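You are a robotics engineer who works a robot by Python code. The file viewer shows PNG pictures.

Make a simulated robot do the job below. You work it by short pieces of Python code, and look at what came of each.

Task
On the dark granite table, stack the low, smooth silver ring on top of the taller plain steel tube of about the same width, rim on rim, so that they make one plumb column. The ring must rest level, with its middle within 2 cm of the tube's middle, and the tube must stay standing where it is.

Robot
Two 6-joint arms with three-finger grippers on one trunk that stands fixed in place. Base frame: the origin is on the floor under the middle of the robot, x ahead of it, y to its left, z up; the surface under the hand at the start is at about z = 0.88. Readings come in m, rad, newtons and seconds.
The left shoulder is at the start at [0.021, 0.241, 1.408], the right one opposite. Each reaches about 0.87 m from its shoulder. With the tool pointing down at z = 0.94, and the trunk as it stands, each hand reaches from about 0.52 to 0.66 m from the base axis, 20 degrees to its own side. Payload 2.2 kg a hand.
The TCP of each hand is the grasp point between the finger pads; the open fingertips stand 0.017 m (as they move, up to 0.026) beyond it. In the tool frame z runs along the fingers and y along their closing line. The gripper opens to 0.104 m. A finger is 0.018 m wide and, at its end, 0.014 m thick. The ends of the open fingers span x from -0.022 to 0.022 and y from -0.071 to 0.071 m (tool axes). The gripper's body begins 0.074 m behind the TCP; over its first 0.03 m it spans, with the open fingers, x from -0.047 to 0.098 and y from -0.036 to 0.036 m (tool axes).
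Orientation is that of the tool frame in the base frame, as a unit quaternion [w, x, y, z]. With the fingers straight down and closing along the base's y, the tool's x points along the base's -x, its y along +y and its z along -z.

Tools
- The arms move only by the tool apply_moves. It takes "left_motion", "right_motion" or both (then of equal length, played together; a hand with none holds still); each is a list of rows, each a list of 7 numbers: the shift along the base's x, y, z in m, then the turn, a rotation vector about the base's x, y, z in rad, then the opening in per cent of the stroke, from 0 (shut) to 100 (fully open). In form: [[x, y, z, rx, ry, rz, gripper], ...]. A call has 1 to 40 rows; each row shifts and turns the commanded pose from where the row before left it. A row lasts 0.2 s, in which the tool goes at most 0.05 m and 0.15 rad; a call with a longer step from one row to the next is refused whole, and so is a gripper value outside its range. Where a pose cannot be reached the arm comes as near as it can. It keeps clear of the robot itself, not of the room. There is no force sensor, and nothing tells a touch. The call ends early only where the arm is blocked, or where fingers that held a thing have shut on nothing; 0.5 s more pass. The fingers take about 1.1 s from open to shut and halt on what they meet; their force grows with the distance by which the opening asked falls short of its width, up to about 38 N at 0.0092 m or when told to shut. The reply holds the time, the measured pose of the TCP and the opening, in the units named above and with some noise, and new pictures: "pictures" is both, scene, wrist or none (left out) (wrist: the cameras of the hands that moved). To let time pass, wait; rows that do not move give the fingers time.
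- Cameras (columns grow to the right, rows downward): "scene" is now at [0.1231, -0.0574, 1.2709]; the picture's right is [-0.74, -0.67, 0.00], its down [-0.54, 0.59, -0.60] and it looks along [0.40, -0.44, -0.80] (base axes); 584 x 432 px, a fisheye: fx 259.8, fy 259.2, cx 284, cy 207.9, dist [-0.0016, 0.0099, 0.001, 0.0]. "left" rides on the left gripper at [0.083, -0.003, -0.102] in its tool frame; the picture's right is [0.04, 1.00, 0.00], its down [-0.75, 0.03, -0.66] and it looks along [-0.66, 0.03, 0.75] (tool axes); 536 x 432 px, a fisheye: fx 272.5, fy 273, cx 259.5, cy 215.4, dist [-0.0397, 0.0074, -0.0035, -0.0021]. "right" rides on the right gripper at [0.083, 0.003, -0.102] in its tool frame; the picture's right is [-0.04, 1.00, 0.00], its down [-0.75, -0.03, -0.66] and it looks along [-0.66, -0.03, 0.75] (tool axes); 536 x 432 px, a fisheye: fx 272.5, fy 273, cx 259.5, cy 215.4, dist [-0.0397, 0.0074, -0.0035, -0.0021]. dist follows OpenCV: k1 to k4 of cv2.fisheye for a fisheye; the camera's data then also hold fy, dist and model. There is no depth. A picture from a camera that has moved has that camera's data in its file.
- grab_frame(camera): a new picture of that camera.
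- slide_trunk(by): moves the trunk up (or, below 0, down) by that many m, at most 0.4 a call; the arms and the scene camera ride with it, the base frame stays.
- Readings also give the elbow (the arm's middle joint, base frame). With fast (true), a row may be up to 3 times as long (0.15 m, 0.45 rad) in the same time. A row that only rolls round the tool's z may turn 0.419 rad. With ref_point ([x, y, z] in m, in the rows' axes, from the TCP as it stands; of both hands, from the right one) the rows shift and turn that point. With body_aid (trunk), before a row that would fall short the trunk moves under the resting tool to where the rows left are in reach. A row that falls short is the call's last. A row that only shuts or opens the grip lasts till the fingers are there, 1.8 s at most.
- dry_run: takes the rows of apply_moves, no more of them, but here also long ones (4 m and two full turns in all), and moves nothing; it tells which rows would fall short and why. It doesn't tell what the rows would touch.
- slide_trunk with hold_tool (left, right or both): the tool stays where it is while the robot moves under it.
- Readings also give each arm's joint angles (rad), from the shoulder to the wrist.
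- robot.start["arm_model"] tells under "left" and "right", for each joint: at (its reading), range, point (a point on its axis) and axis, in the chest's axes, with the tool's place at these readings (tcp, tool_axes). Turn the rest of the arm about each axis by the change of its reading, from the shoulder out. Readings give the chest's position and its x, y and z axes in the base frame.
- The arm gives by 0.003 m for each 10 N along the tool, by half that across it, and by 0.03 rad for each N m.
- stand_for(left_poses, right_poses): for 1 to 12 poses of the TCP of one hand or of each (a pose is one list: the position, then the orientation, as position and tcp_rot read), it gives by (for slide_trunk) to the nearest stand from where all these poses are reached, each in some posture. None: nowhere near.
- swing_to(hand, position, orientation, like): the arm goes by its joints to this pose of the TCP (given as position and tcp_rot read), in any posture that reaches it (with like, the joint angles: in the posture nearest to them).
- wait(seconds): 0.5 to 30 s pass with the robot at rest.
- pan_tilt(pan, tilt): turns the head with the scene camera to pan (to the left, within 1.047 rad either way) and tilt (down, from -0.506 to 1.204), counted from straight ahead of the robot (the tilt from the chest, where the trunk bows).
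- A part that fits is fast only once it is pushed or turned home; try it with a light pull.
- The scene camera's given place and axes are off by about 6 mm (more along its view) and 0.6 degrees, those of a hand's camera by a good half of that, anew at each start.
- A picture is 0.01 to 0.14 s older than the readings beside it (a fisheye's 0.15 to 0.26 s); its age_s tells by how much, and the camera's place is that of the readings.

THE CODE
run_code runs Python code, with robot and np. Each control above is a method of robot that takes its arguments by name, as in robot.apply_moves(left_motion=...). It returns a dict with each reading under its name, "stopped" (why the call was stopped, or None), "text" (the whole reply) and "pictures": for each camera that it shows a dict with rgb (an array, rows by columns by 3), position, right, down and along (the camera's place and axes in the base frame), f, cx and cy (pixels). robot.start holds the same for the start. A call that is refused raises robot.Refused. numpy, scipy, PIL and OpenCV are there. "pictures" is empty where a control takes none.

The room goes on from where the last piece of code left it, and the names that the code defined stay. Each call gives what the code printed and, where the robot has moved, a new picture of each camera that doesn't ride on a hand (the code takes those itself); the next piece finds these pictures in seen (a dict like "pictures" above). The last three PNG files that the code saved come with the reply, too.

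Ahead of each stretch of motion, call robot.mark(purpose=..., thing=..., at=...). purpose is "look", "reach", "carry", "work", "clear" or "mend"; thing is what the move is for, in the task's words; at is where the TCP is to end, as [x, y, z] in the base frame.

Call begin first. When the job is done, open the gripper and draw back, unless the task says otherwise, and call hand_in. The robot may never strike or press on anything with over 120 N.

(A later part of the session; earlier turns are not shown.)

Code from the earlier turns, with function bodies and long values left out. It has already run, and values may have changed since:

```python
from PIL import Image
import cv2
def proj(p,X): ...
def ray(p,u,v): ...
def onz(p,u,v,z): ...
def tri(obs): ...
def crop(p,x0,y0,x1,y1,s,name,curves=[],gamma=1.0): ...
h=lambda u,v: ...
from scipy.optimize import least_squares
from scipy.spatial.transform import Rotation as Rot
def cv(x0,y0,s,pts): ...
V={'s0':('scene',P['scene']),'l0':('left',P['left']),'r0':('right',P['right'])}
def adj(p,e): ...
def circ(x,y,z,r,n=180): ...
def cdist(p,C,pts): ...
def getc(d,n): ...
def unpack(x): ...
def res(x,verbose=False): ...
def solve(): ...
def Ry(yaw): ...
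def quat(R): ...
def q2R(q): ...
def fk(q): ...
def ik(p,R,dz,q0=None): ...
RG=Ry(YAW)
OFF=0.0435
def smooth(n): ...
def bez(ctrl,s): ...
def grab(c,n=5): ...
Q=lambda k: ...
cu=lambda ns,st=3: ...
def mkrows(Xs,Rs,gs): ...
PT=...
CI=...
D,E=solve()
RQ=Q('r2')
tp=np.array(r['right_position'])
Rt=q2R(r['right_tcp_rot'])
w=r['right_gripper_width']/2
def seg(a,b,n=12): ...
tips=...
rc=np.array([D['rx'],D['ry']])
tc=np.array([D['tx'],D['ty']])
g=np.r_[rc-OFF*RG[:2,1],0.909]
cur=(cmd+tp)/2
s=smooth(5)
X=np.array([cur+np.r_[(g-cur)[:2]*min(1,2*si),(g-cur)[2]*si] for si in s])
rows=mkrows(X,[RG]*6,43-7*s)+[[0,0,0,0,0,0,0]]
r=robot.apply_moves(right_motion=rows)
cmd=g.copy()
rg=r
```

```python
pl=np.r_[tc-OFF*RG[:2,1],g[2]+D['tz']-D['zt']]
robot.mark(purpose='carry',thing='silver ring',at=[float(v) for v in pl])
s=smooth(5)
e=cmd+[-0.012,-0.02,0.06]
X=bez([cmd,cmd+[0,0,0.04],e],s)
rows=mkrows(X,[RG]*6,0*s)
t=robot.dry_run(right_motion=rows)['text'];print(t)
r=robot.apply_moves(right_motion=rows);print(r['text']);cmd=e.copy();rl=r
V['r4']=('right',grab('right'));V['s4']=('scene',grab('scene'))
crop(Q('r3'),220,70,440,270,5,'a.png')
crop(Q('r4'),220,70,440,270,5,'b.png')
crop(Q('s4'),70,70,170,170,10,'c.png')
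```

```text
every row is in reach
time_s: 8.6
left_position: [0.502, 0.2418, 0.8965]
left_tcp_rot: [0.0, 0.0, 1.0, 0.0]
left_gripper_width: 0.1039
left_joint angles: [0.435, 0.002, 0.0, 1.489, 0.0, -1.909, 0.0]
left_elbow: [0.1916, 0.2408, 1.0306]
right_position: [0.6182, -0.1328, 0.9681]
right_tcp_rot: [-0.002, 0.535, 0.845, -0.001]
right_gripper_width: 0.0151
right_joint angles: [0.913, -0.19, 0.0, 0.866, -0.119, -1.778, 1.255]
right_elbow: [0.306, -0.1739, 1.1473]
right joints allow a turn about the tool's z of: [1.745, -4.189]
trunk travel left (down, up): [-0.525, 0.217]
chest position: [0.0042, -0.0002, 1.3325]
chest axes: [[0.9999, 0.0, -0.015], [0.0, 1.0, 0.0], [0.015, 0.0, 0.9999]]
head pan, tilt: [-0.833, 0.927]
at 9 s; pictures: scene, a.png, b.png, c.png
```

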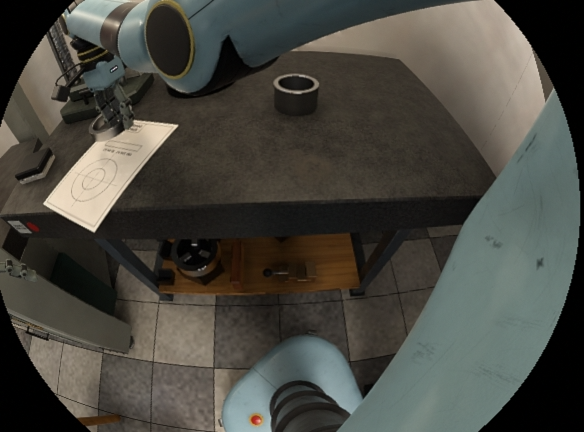

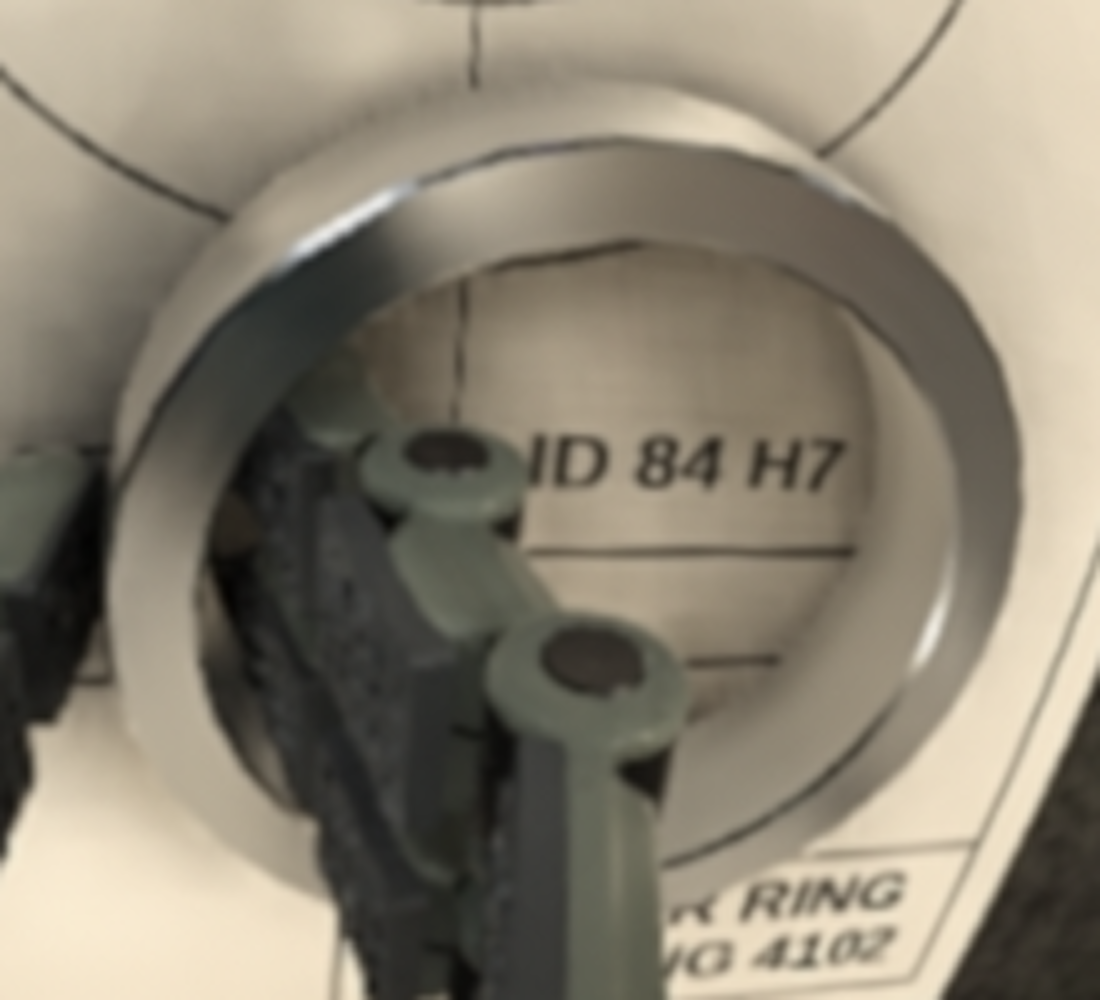

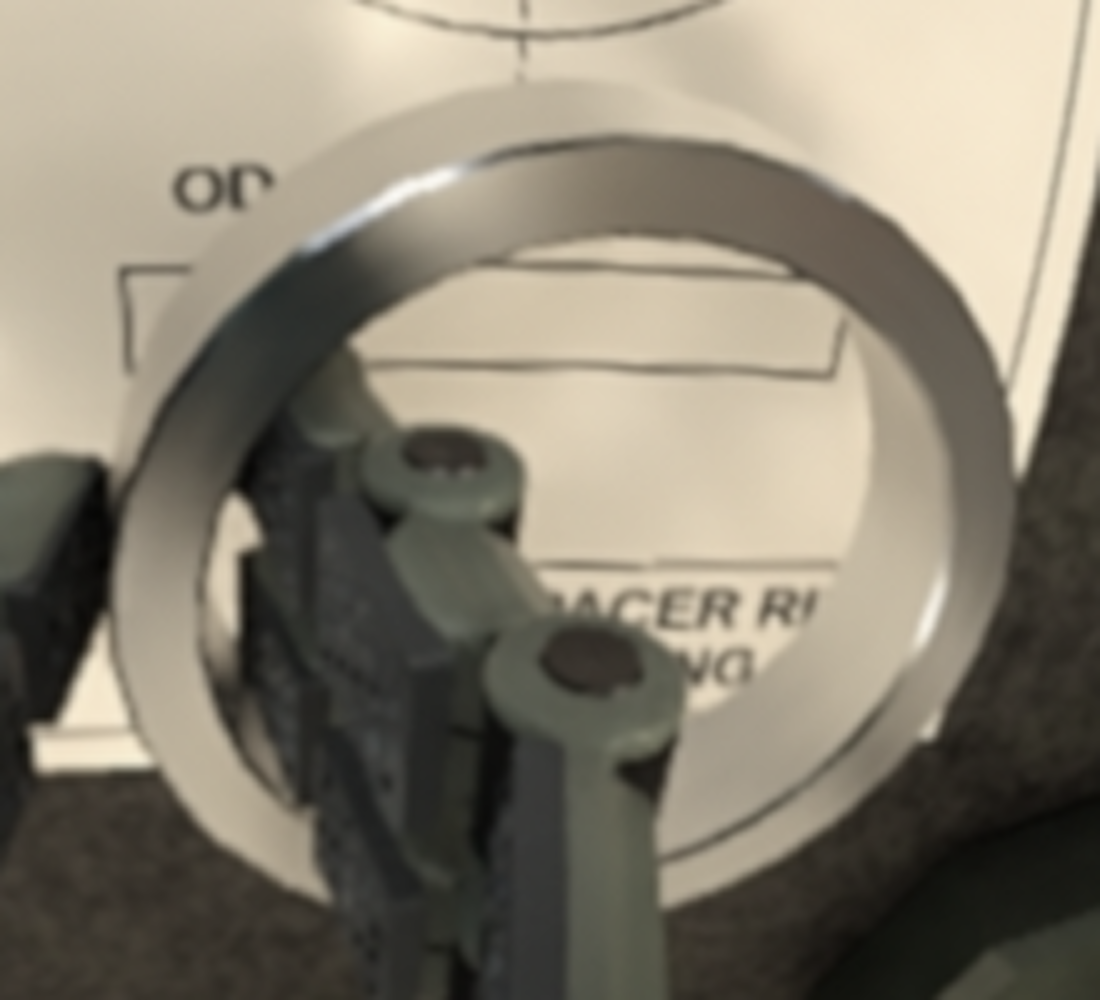

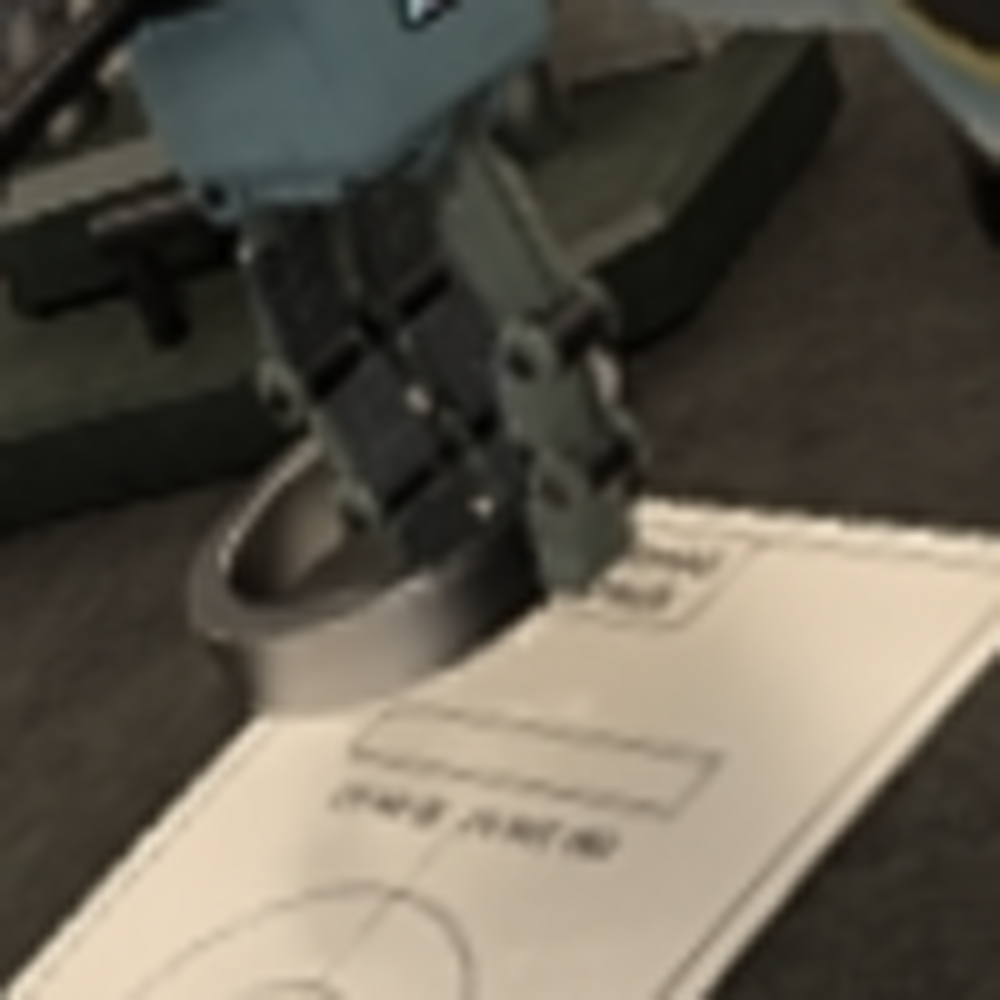

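```python
H=D['rz']-D['zt']
def ringc(c,rv,dz,rad): return c+Rot.from_rotvec([rv[0],rv[1],0]).apply(circ(0,0,dz,rad))
def fitring(p,obs,c0):
    def f(x): return np.concatenate([cdist(p,ringc(x[:3],x[3:],{'ro':0,'ri':0,'rb':-H,'rbi':-H}[n],D['rro'] if n in('ro','rb') else D['rri']),uv) for n,uv in obs])
    s=least_squares(f,np.r_[c0,0,0],x_scale=0.01);return s.x,s.fun.std()
o3=[('ro',cv(220,70,5,[(620,137),(770,160),(890,222),(985,335),(1024,490),(1000,630),(920,755),(500,155),(330,232),(220,335),(140,455),(108,590),(130,735),(210,840)])),
    ('ri',cv(220,70,5,[(660,240),(780,264),(870,325),(935,415),(958,520),(905,680),(830,778),(730,843),(490,265),(360,326),(240,460),(197,600),(215,720),(280,805)])),
    ('rb',cv(220,70,5,[(475,88),(230,218),(620,80)])),('rbi',cv(220,70,5,[(877,440),(855,551),(780,660)]))]
o4=[('ro',cv(220,70,5,[(630,135),(770,160),(890,225),(980,335),(1017,490),(993,630),(915,752),(500,153),(330,232),(220,336),(140,459),(111,590),(133,735),(210,838)])),
    ('ri',cv(220,70,5,[(660,236),(780,262),(870,328),(930,415),(952,520),(900,680),(825,776),(730,840),(490,261),(360,325),(240,463),(200,600),(218,720),(283,803)])),
    ('rb',cv(220,70,5,[(520,81),(272,177),(193,269),(620,81)])),('rbi',cv(220,70,5,[(873,440),(840,566),(780,657)]))]
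for k,o,rr in [('r3',o3,rg),('r4',o4,rl)]:
    tp=np.array(rr['right_position']);Rt=q2R(rr['right_tcp_rot'])
    x,e_=fitring(Q(k),o,tp+OFF*Rt[:,1]+[0,0,-0.006])
    n=Rot.from_rotvec([x[3],x[4],0]).apply([0,0,1])
    print(k,x.round(4),e_.round(2),'in tool',(Rt.T@(x[:3]-tp)).round(4),(Rt.T@n).round(4))
s=smooth(15)
e=np.r_[pl[:2],0.982]
X=bez([cmd,[0.60,-0.26,0.985],[0.57,-0.45,0.99],e],s)
print([float(ik(x,RG,0)[0][5]) for x in X])
rows=mkrows(X,[RG]*16,0*s)
t=robot.dry_run(right_motion=rows+[[0,0,-0.016,0,0,0,0]])['text'];print(t)
if 'short' not in t:
    r=robot.apply_moves(right_motion=rows);print(r['text']);cmd=e.copy();rh=r
    V['r5']=('right',grab('right'));V['s5']=('scene',grab('scene'))
    crop(Q('r5'),200,0,450,270,4,'a.png',cu(['to','ti','tb','tbi'],2),gamma=0.6)
    crop(Q('r5'),220,70,440,270,5,'b.png',gamma=0.7)
    crop(Q('s5'),260,45,335,120,13,'c.png',gamma=0.7)
```

```text
r3 [ 0.6721 -0.0964  0.9011 -0.0091  0.0086] 0.47 in tool [-0.0033  0.0441  0.0062] [ 0.0072  0.0123 -0.9999]
r4 [ 0.6612 -0.1167  0.9617 -0.0272  0.0162] 0.52 in tool [-0.0039  0.0457  0.0063] [ 0.02    0.0224 -0.9995]
[-1.77, -1.78, -1.8, -1.84, -1.87, -1.91, -1.94, -1.96, -1.98, -1.99, -1.99, -1.99, -1.97, -1.94, -1.92, -1.9]
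every row is in reach
time_s: 12.0
left_position: [0.5019, 0.2414, 0.8967]
left_tcp_rot: [0.0, 0.0, 1.0, 0.0]
left_gripper_width: 0.1039
left_joint angles: [0.435, 0.0, 0.0, 1.489, 0.0, -1.909, 0.0]
left_elbow: [0.1888, 0.2409, 1.0328]
right_position: [0.4226, -0.4895, 0.9809]
right_tcp_rot: [-0.003, 0.535, 0.845, 0.0]
right_gripper_width: 0.0151
right_joint angles: [0.283, 0.801, 0.0, 1.655, 0.822, -1.902, 1.194]
right_elbow: [0.1155, -0.4884, 1.1122]
right joints allow a turn about the tool's z of: [1.745, -4.189]
trunk travel left (down, up): [-0.525, 0.217]
chest position: [0.004, -0.0006, 1.3325]
chest axes: [[0.9999, 0.0, -0.0149], [0.0, 1.0, 0.0003], [0.0149, -0.0003, 0.9999]]
head pan, tilt: [-0.833, 0.927]
at 12 s; pictures: scene, a.png, b.png, c.png
```

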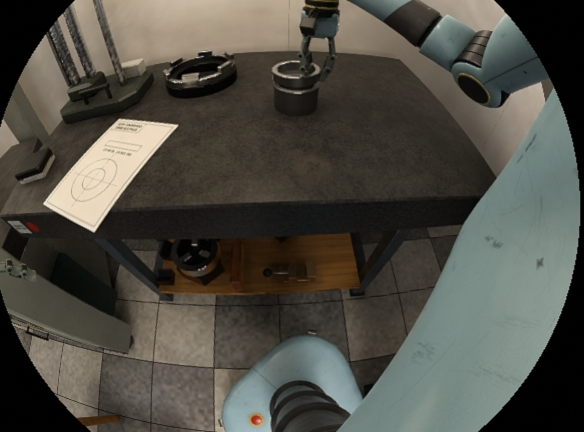

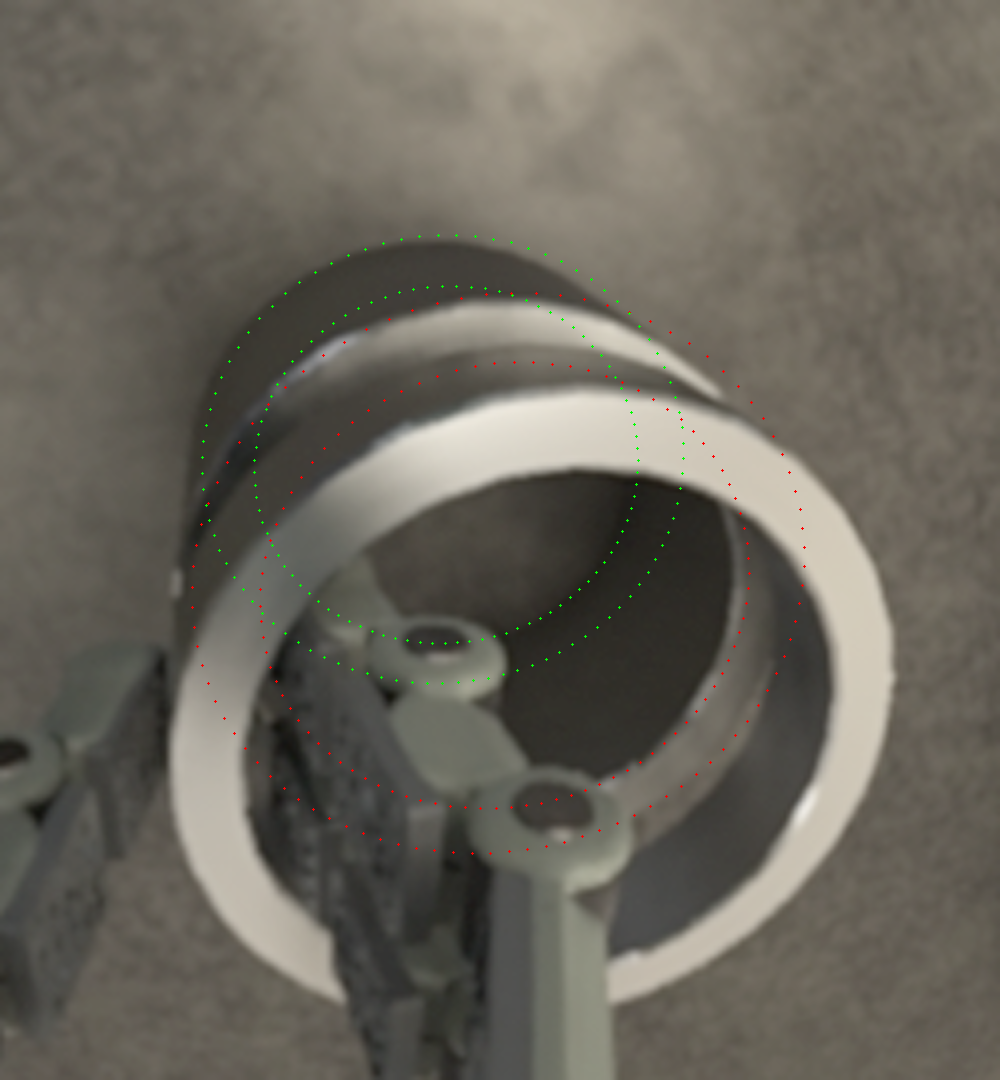

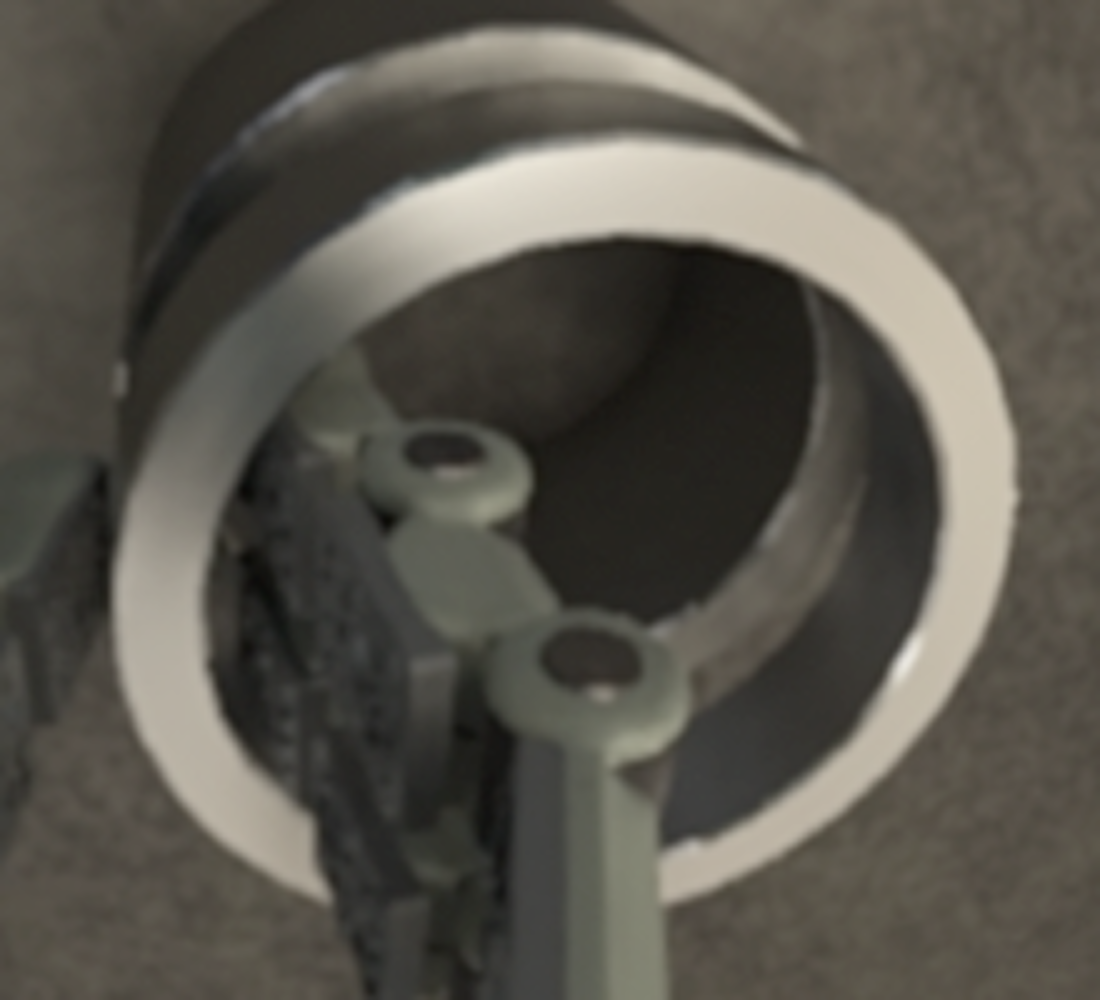

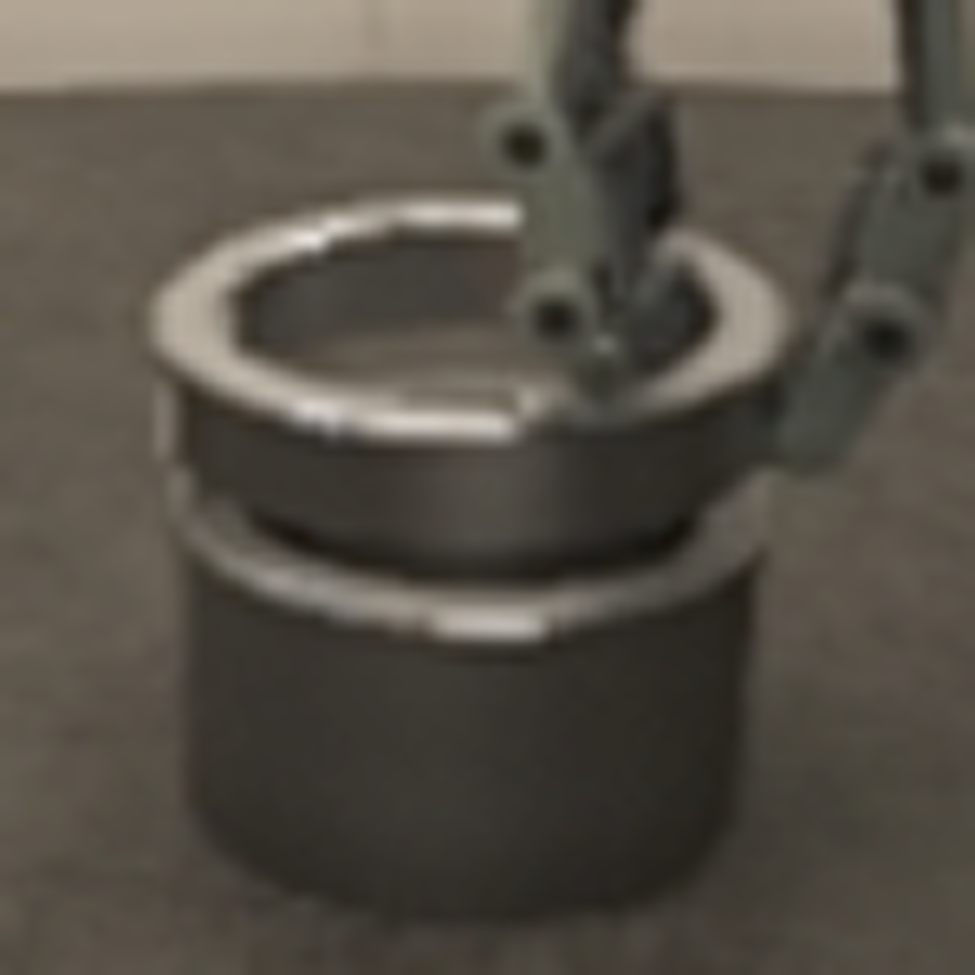

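```python
o5=[('ro',cv(220,70,5,[(630,135),(770,158),(890,225),(980,335),(1015,490),(991,630),(913,752),(500,152),(330,234),(220,338),(142,459),(113,590),(135,735),(211,837)])),
    ('ri',cv(220,70,5,[(660,235),(780,263),(868,329),(925,415),(945,520),(895,680),(822,772),(728,836),(490,261),(360,325),(243,463),(204,600),(250,765)])),
    ('rb',cv(220,70,5,[(560,81),(660,92),(740,120)])),('rbi',cv(220,70,5,[(868,440),(838,566),(777,657),(700,708)])),
    ('to',cv(220,70,5,[(520,24),(640,42),(740,93),(800,141),(400,44),(320,77),(240,140)])),
    ('ti',cv(220,70,5,[(803,290),(817,370),(800,465),(755,550),(690,607)])),
    ('tb',cv(200,0,4,[(440,239),(530,258),(340,259),(260,312),(213,375)])),
    ('tbi',cv(220,70,5,[(545,440),(610,395),(655,330)]))]
o5s=[('ro',cv(260,45,13,[(150,322),(200,260),(320,213),(460,196),(730,260),(789,325),(730,385),(620,425),(470,443),(320,430),(200,383)])),
     ('ri',cv(260,45,13,[(228,316),(280,265),(440,230),(716,318),(660,372),(460,410),(300,383)])),
     ('rb',cv(260,45,13,[(480,578),(340,555),(620,558)])),
     ('to',cv(260,45,13,[(490,641),(350,620),(230,572),(178,510),(640,617),(735,570),(772,510)])),
     ('tb',cv(260,45,13,[(470,922),(330,903),(220,850),(610,900),(710,840)]))]
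tp=np.array(rh['right_position']);Rt=q2R(rh['right_tcp_rot'])
def joint(views,c0,verbose=True,level=None):
    def f(x,vb=False):
        o=[];d=dict(D);d['tx'],d['ty']=x[5:7];d['tz']=D['tz']+x[7];d['zt']=D['zt']+x[7]+x[8];d['tro']+=x[9];d['tri']+=x[10]
        for i,(k,obs) in enumerate(views):
            p=Q(k);p['position']=p['position']+(x[11:14] if k[0]=='s' else 0)
            for n,uv in obs:
                C=ringc(x[:3],x[3:5],{'ro':0,'ri':0,'rb':-H,'rbi':-H}[n],D['rro'] if n in('ro','rb') else D['rri']) if n[0]=='r' else getc(d,n)
                q=cdist(p,C,uv);o.append(q/(0.6 if k[0]=='r' else 0.3))
                if vb: print(k,n,q.mean().round(2),q.std().round(2))
        o.append(x[7:]/np.array([.003,.001,.0005,.0005,.003,.003,.003]))
        if level is not None: o.append((x[3:5]-level)/0.002)
        return np.concatenate(o)
    s=least_squares(f,np.r_[c0,0,0,D['tx'],D['ty'],np.zeros(7)],x_scale=0.01);x=s.x
    if verbose:f(x,True)
    rb=x[:3]+Rot.from_rotvec([x[3],x[4],0]).apply([0,0,-H])
    dl=np.r_[x[5:7],D['tz']+x[7]]-rb
    print(x.round(4),'\n  tube top - ring bottom',dl.round(4));return x,dl
c0=tp+OFF*Rt[:,1]+[0,0,-0.006]
x5,dl=joint([('r5',o5),('s5',o5s)],c0)
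joint([('r5',o5)],c0,False);joint([('r5',o5),('s5',o5s)],c0,False,level=np.array([-0.018,0.01]));
print(cmd,tp)
```

```text
r5 ro -0.12 0.54
r5 ri 0.23 0.43
r5 rb -0.23 0.02
r5 rbi -0.15 0.66
r5 to 0.08 0.42
r5 ti -0.24 0.3
r5 tb -0.05 0.38
r5 tbi 0.5 0.42
s5 ro -0.19 0.32
s5 ri 0.73 0.16
s5 rb -0.66 0.36
s5 to -0.22 0.33
s5 tb 0.25 0.32
[ 4.669e-01 -4.770e-01  9.716e-01 -3.510e-02  1.910e-02  4.624e-01
 -4.733e-01  1.200e-03  1.300e-03 -3.000e-04 -1.000e-04 -2.200e-03
 -2.300e-03  2.700e-03] 
  tube top - ring bottom [-0.004   0.0044 -0.0108]
[ 4.669e-01 -4.770e-01  9.716e-01 -3.320e-02  1.840e-02  4.628e-01
 -4.736e-01  6.000e-04  0.000e+00 -0.000e+00  1.000e-04  0.000e+00
  0.000e+00  0.000e+00] 
  tube top - ring bottom [-0.0037  0.0041 -0.0114]
[ 4.668e-01 -4.771e-01  9.713e-01 -2.060e-02  1.160e-02  4.624e-01
 -4.733e-01  1.200e-03  1.300e-03 -3.000e-04 -1.000e-04 -1.900e-03
 -2.800e-03  2.300e-03] 
  tube top - ring bottom [-0.0042  0.0043 -0.0106]
[ 0.42541857 -0.48964016  0.982     ] [ 0.4226 -0.4895  0.9809]
at 12 s; pictures: none, as the robot has not moved
```

```python
for k,rr in [('r3',rg),('r4',rl),('r5',rh)]:
    p=V[k][1];Rt=q2R(rr['right_tcp_rot'])
    print(k,p['position'],(Rt.T@(p['position']-rr['right_position'])).round(4),(Rt.T@p['along']).round(4),(Rt.T@p['right']).round(4))
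def edge(k):
    im=crop(Q(k),220,70,440,270,5,None).astype(np.float32).mean(2);im=cv2.GaussianBlur(im,(0,0),2)
    return np.clip(np.hypot(cv2.Sobel(im,cv2.CV_32F,1,0),cv2.Sobel(im,cv2.CV_32F,0,1))*6,0,255)
e4,e5=edge('r4'),edge('r5')
Image.fromarray(np.dstack([e4,e5,e5]).astype(np.uint8)).save('a.png')
crop(Q('s2'),260,45,335,120,13,'b.png',cu(['to','ti','tb'],2),gamma=0.7)
```

```text
r3 [ 0.5994 -0.0351  1.0096] [ 0.0836  0.0048 -0.1021] [-0.6548 -0.0252  0.7555] [-3.900e-02  9.993e-01 -5.000e-04]
r4 [ 0.5889 -0.0545  1.0714] [ 0.0835  0.0066 -0.1031] [-0.6553 -0.028   0.7548] [-4.170e-02  9.992e-01  9.000e-04]
r5 [ 0.3939 -0.4149  1.0821] [ 0.0802  0.0056 -0.1008] [-0.6568 -0.0256  0.7537] [-0.0402  0.9991 -0.0011]
at 12 s; pictures: a.png, b.png
```

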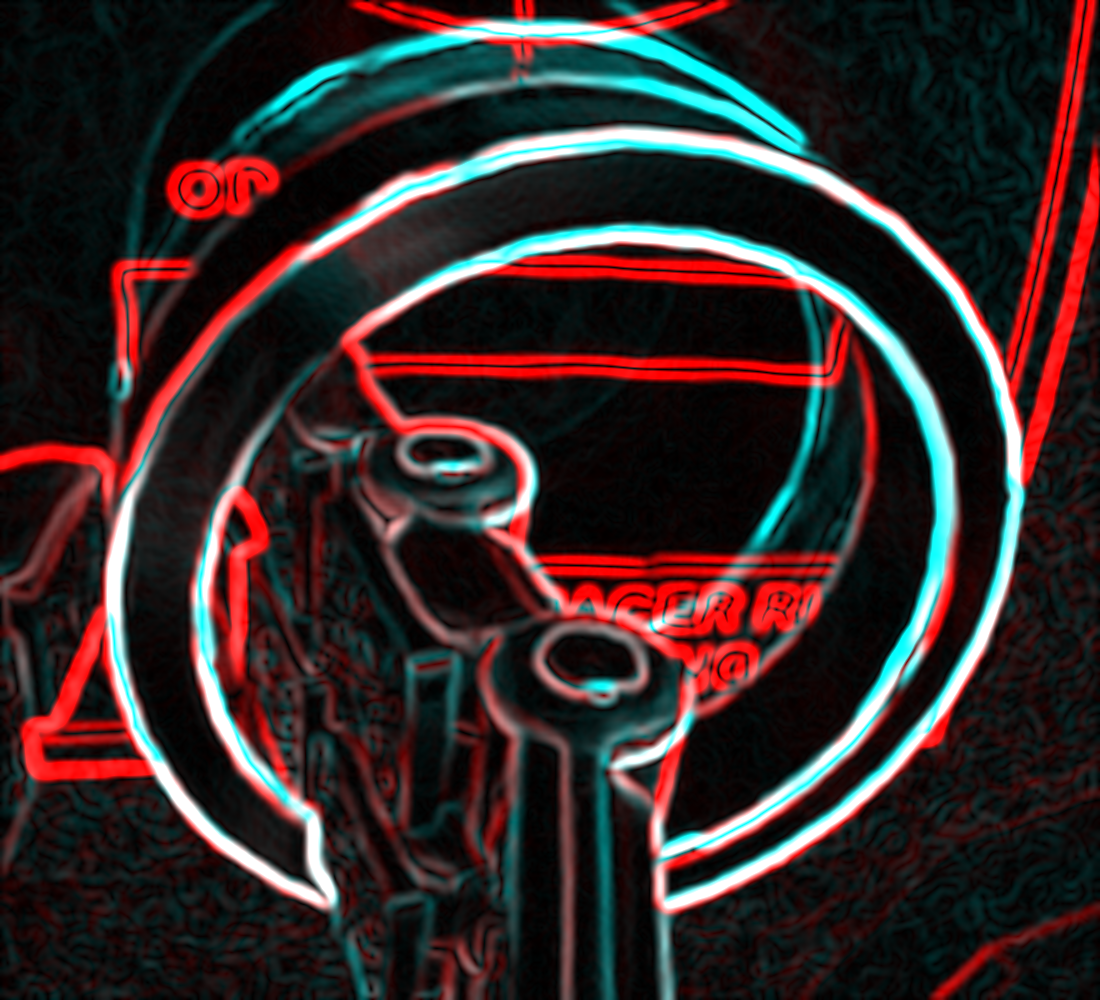

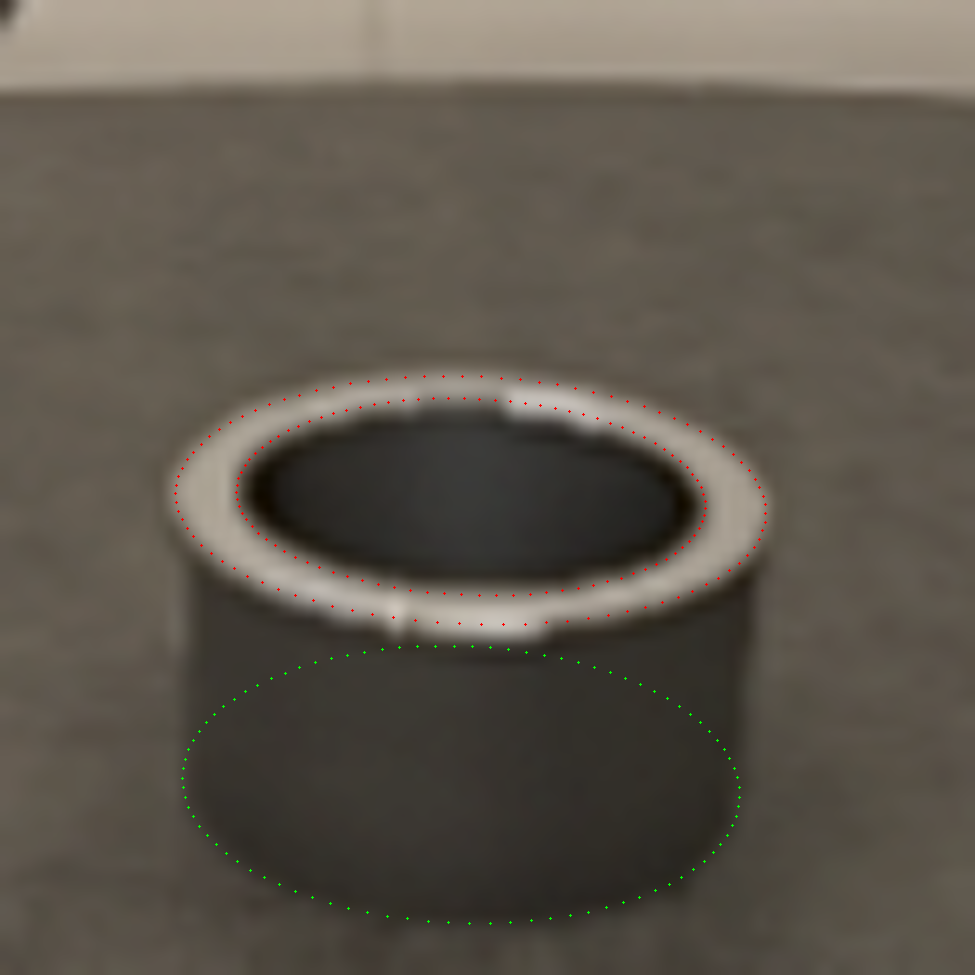

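```python
dlt=np.array([-0.0038,0.0031,-0.0152]);rv=np.array([0.020,-0.009,0])
fx=np.array([0,0.5,0.9,1,1,1]);fz=np.array([0,0.15,0.42,0.68,0.87,1])
X=np.array([cmd+dlt*[a_,a_,b_] for a_,b_ in zip(fx,fz)])
Rs=[Rot.from_rotvec(rv*a_).as_matrix()@RG for a_ in fx]
robot.mark(purpose='carry',thing='silver ring',at=[float(v) for v in X[-1]])
r=robot.apply_moves(right_motion=mkrows(X,Rs,0*fx));print(r['text']);cmd=X[-1].copy();rp=r
V['r6']=('right',grab('right'));V['s6']=('scene',grab('scene'))
e6=edge('r6')
Image.fromarray(np.dstack([e5,e6,e6]).astype(np.uint8)).save('a.png')
crop(Q('r6'),220,50,440,270,5,'b.png',gamma=0.7)
crop(Q('s6'),260,45,335,120,13,'c.png',gamma=0.7)
```

```text
time_s: 13.4
left_position: [0.5014, 0.2416, 0.8967]
left_tcp_rot: [0.0, 0.0, 1.0, 0.0]
left_gripper_width: 0.1039
left_joint angles: [0.435, 0.0, 0.0, 1.489, 0.0, -1.909, 0.0]
left_elbow: [0.1888, 0.2409, 1.0328]
right_position: [0.421, -0.4875, 0.9677]
right_tcp_rot: [0.001, 0.535, 0.845, 0.012]
right_gripper_width: 0.0151
right_joint angles: [0.246, 0.808, 0.0, 1.656, 0.845, -1.845, 1.199]
right_elbow: [0.1106, -0.4903, 1.1068]
right joints allow a turn about the tool's z of: [1.745, -4.189]
trunk travel left (down, up): [-0.525, 0.217]
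chest position: [0.0035, -0.0003, 1.3325]
chest axes: [[0.9999, 0.0, -0.0144], [0.0, 1.0, 0.0], [0.0144, 0.0, 0.9999]]
head pan, tilt: [-0.833, 0.927]
at 13 s; pictures: scene, a.png, b.png, c.png
```

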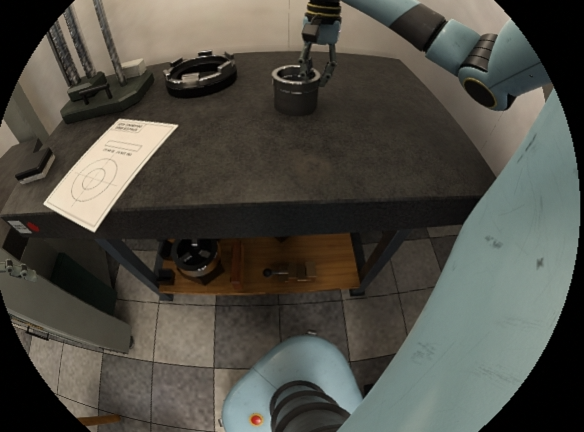

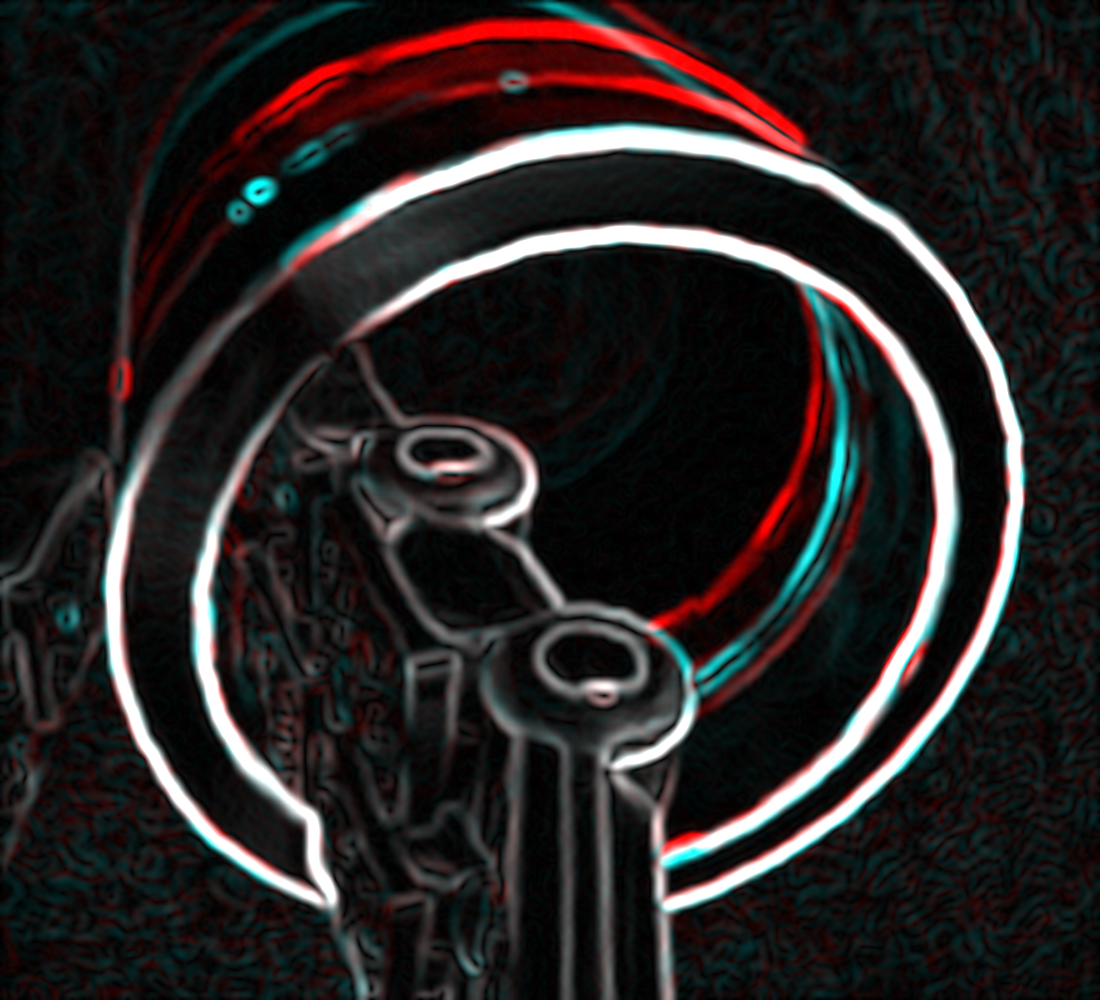

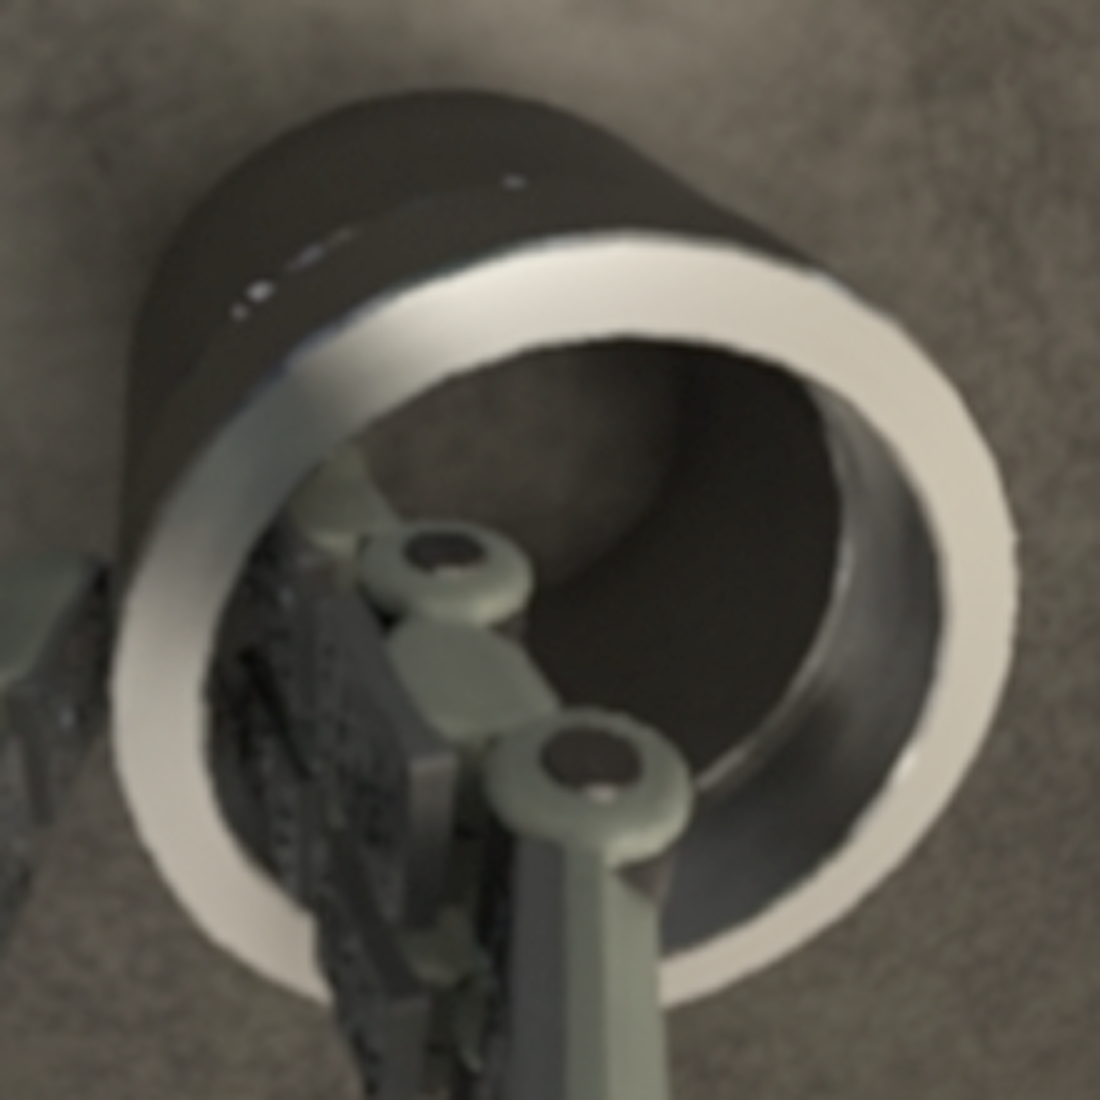

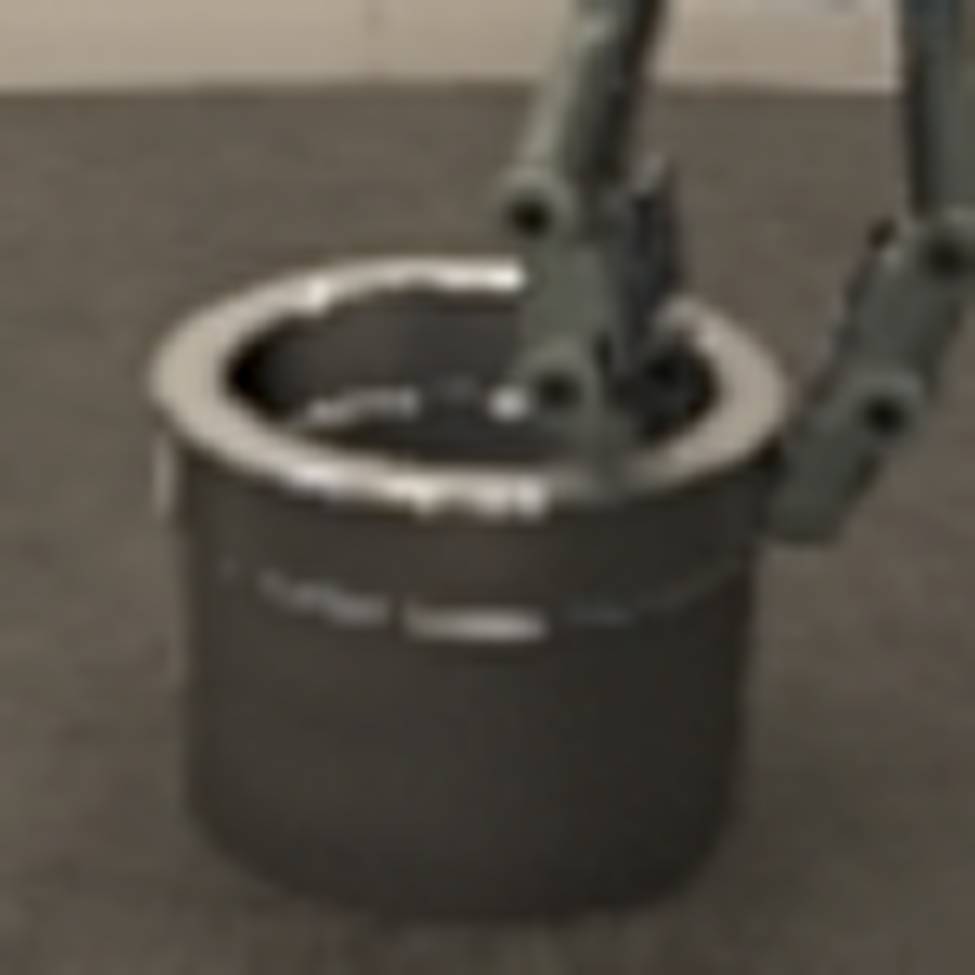

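```python
s=smooth(7)
e=cmd+[-0.02,-0.055,0.085]
X=bez([cmd,cmd+[0,0,0.05],cmd+[0,0,0.065],e],s)
rows=[[0,0,0,0,0,0,42]]+mkrows(X,[Rs[-1]]*8,[42,42,42,50,70,90,100,100])
t=robot.dry_run(right_motion=rows)['text'];print(t,(X-cmd).round(3))
if 'short' not in t:
    robot.mark(purpose='clear',thing='silver ring',at=[float(v) for v in e])
    r=robot.apply_moves(right_motion=rows);print(r['text']);cmd=e.copy()
    V['r7']=('right',grab('right'));V['s7']=('scene',grab('scene'))
    crop(Q('r7'),0,0,536,432,2,'a.png',gamma=0.7)
    crop(Q('r7'),250,0,430,180,6,'b.png',gamma=0.7)
    crop(Q('s7'),260,45,335,120,13,'c.png',gamma=0.7)
```

```text
every row is in reach [[ 0.     0.     0.   ]
 [-0.    -0.     0.006]
 [-0.    -0.     0.023]
 [-0.001 -0.003  0.045]
 [-0.006 -0.016  0.065]
 [-0.013 -0.035  0.077]
 [-0.018 -0.049  0.083]
 [-0.02  -0.055  0.085]]
time_s: 16.1
left_position: [0.5016, 0.2416, 0.8967]
left_tcp_rot: [0.0, 0.0, 1.0, 0.0]
left_gripper_width: 0.1039
left_joint angles: [0.435, 0.0, 0.0, 1.489, 0.0, -1.909, 0.0]
left_elbow: [0.1888, 0.2409, 1.0328]
right_position: [0.4, -0.5387, 1.0517]
right_tcp_rot: [-0.002, 0.538, 0.843, 0.009]
right_gripper_width: 0.1036
right_joint angles: [0.251, 1.098, 0.0, 1.679, 1.143, -1.847, 1.243]
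right_elbow: [0.0891, -0.5456, 1.1899]
right joints allow a turn about the tool's z of: [1.745, -4.189]
trunk travel left (down, up): [-0.525, 0.217]
chest position: [0.0038, -0.0003, 1.3325]
chest axes: [[0.9999, 0.0001, -0.0147], [-0.0001, 1.0, 0.0001], [0.0147, -0.0001, 0.9999]]
head pan, tilt: [-0.833, 0.927]
at 16 s; pictures: scene, a.png, b.png, c.png
```

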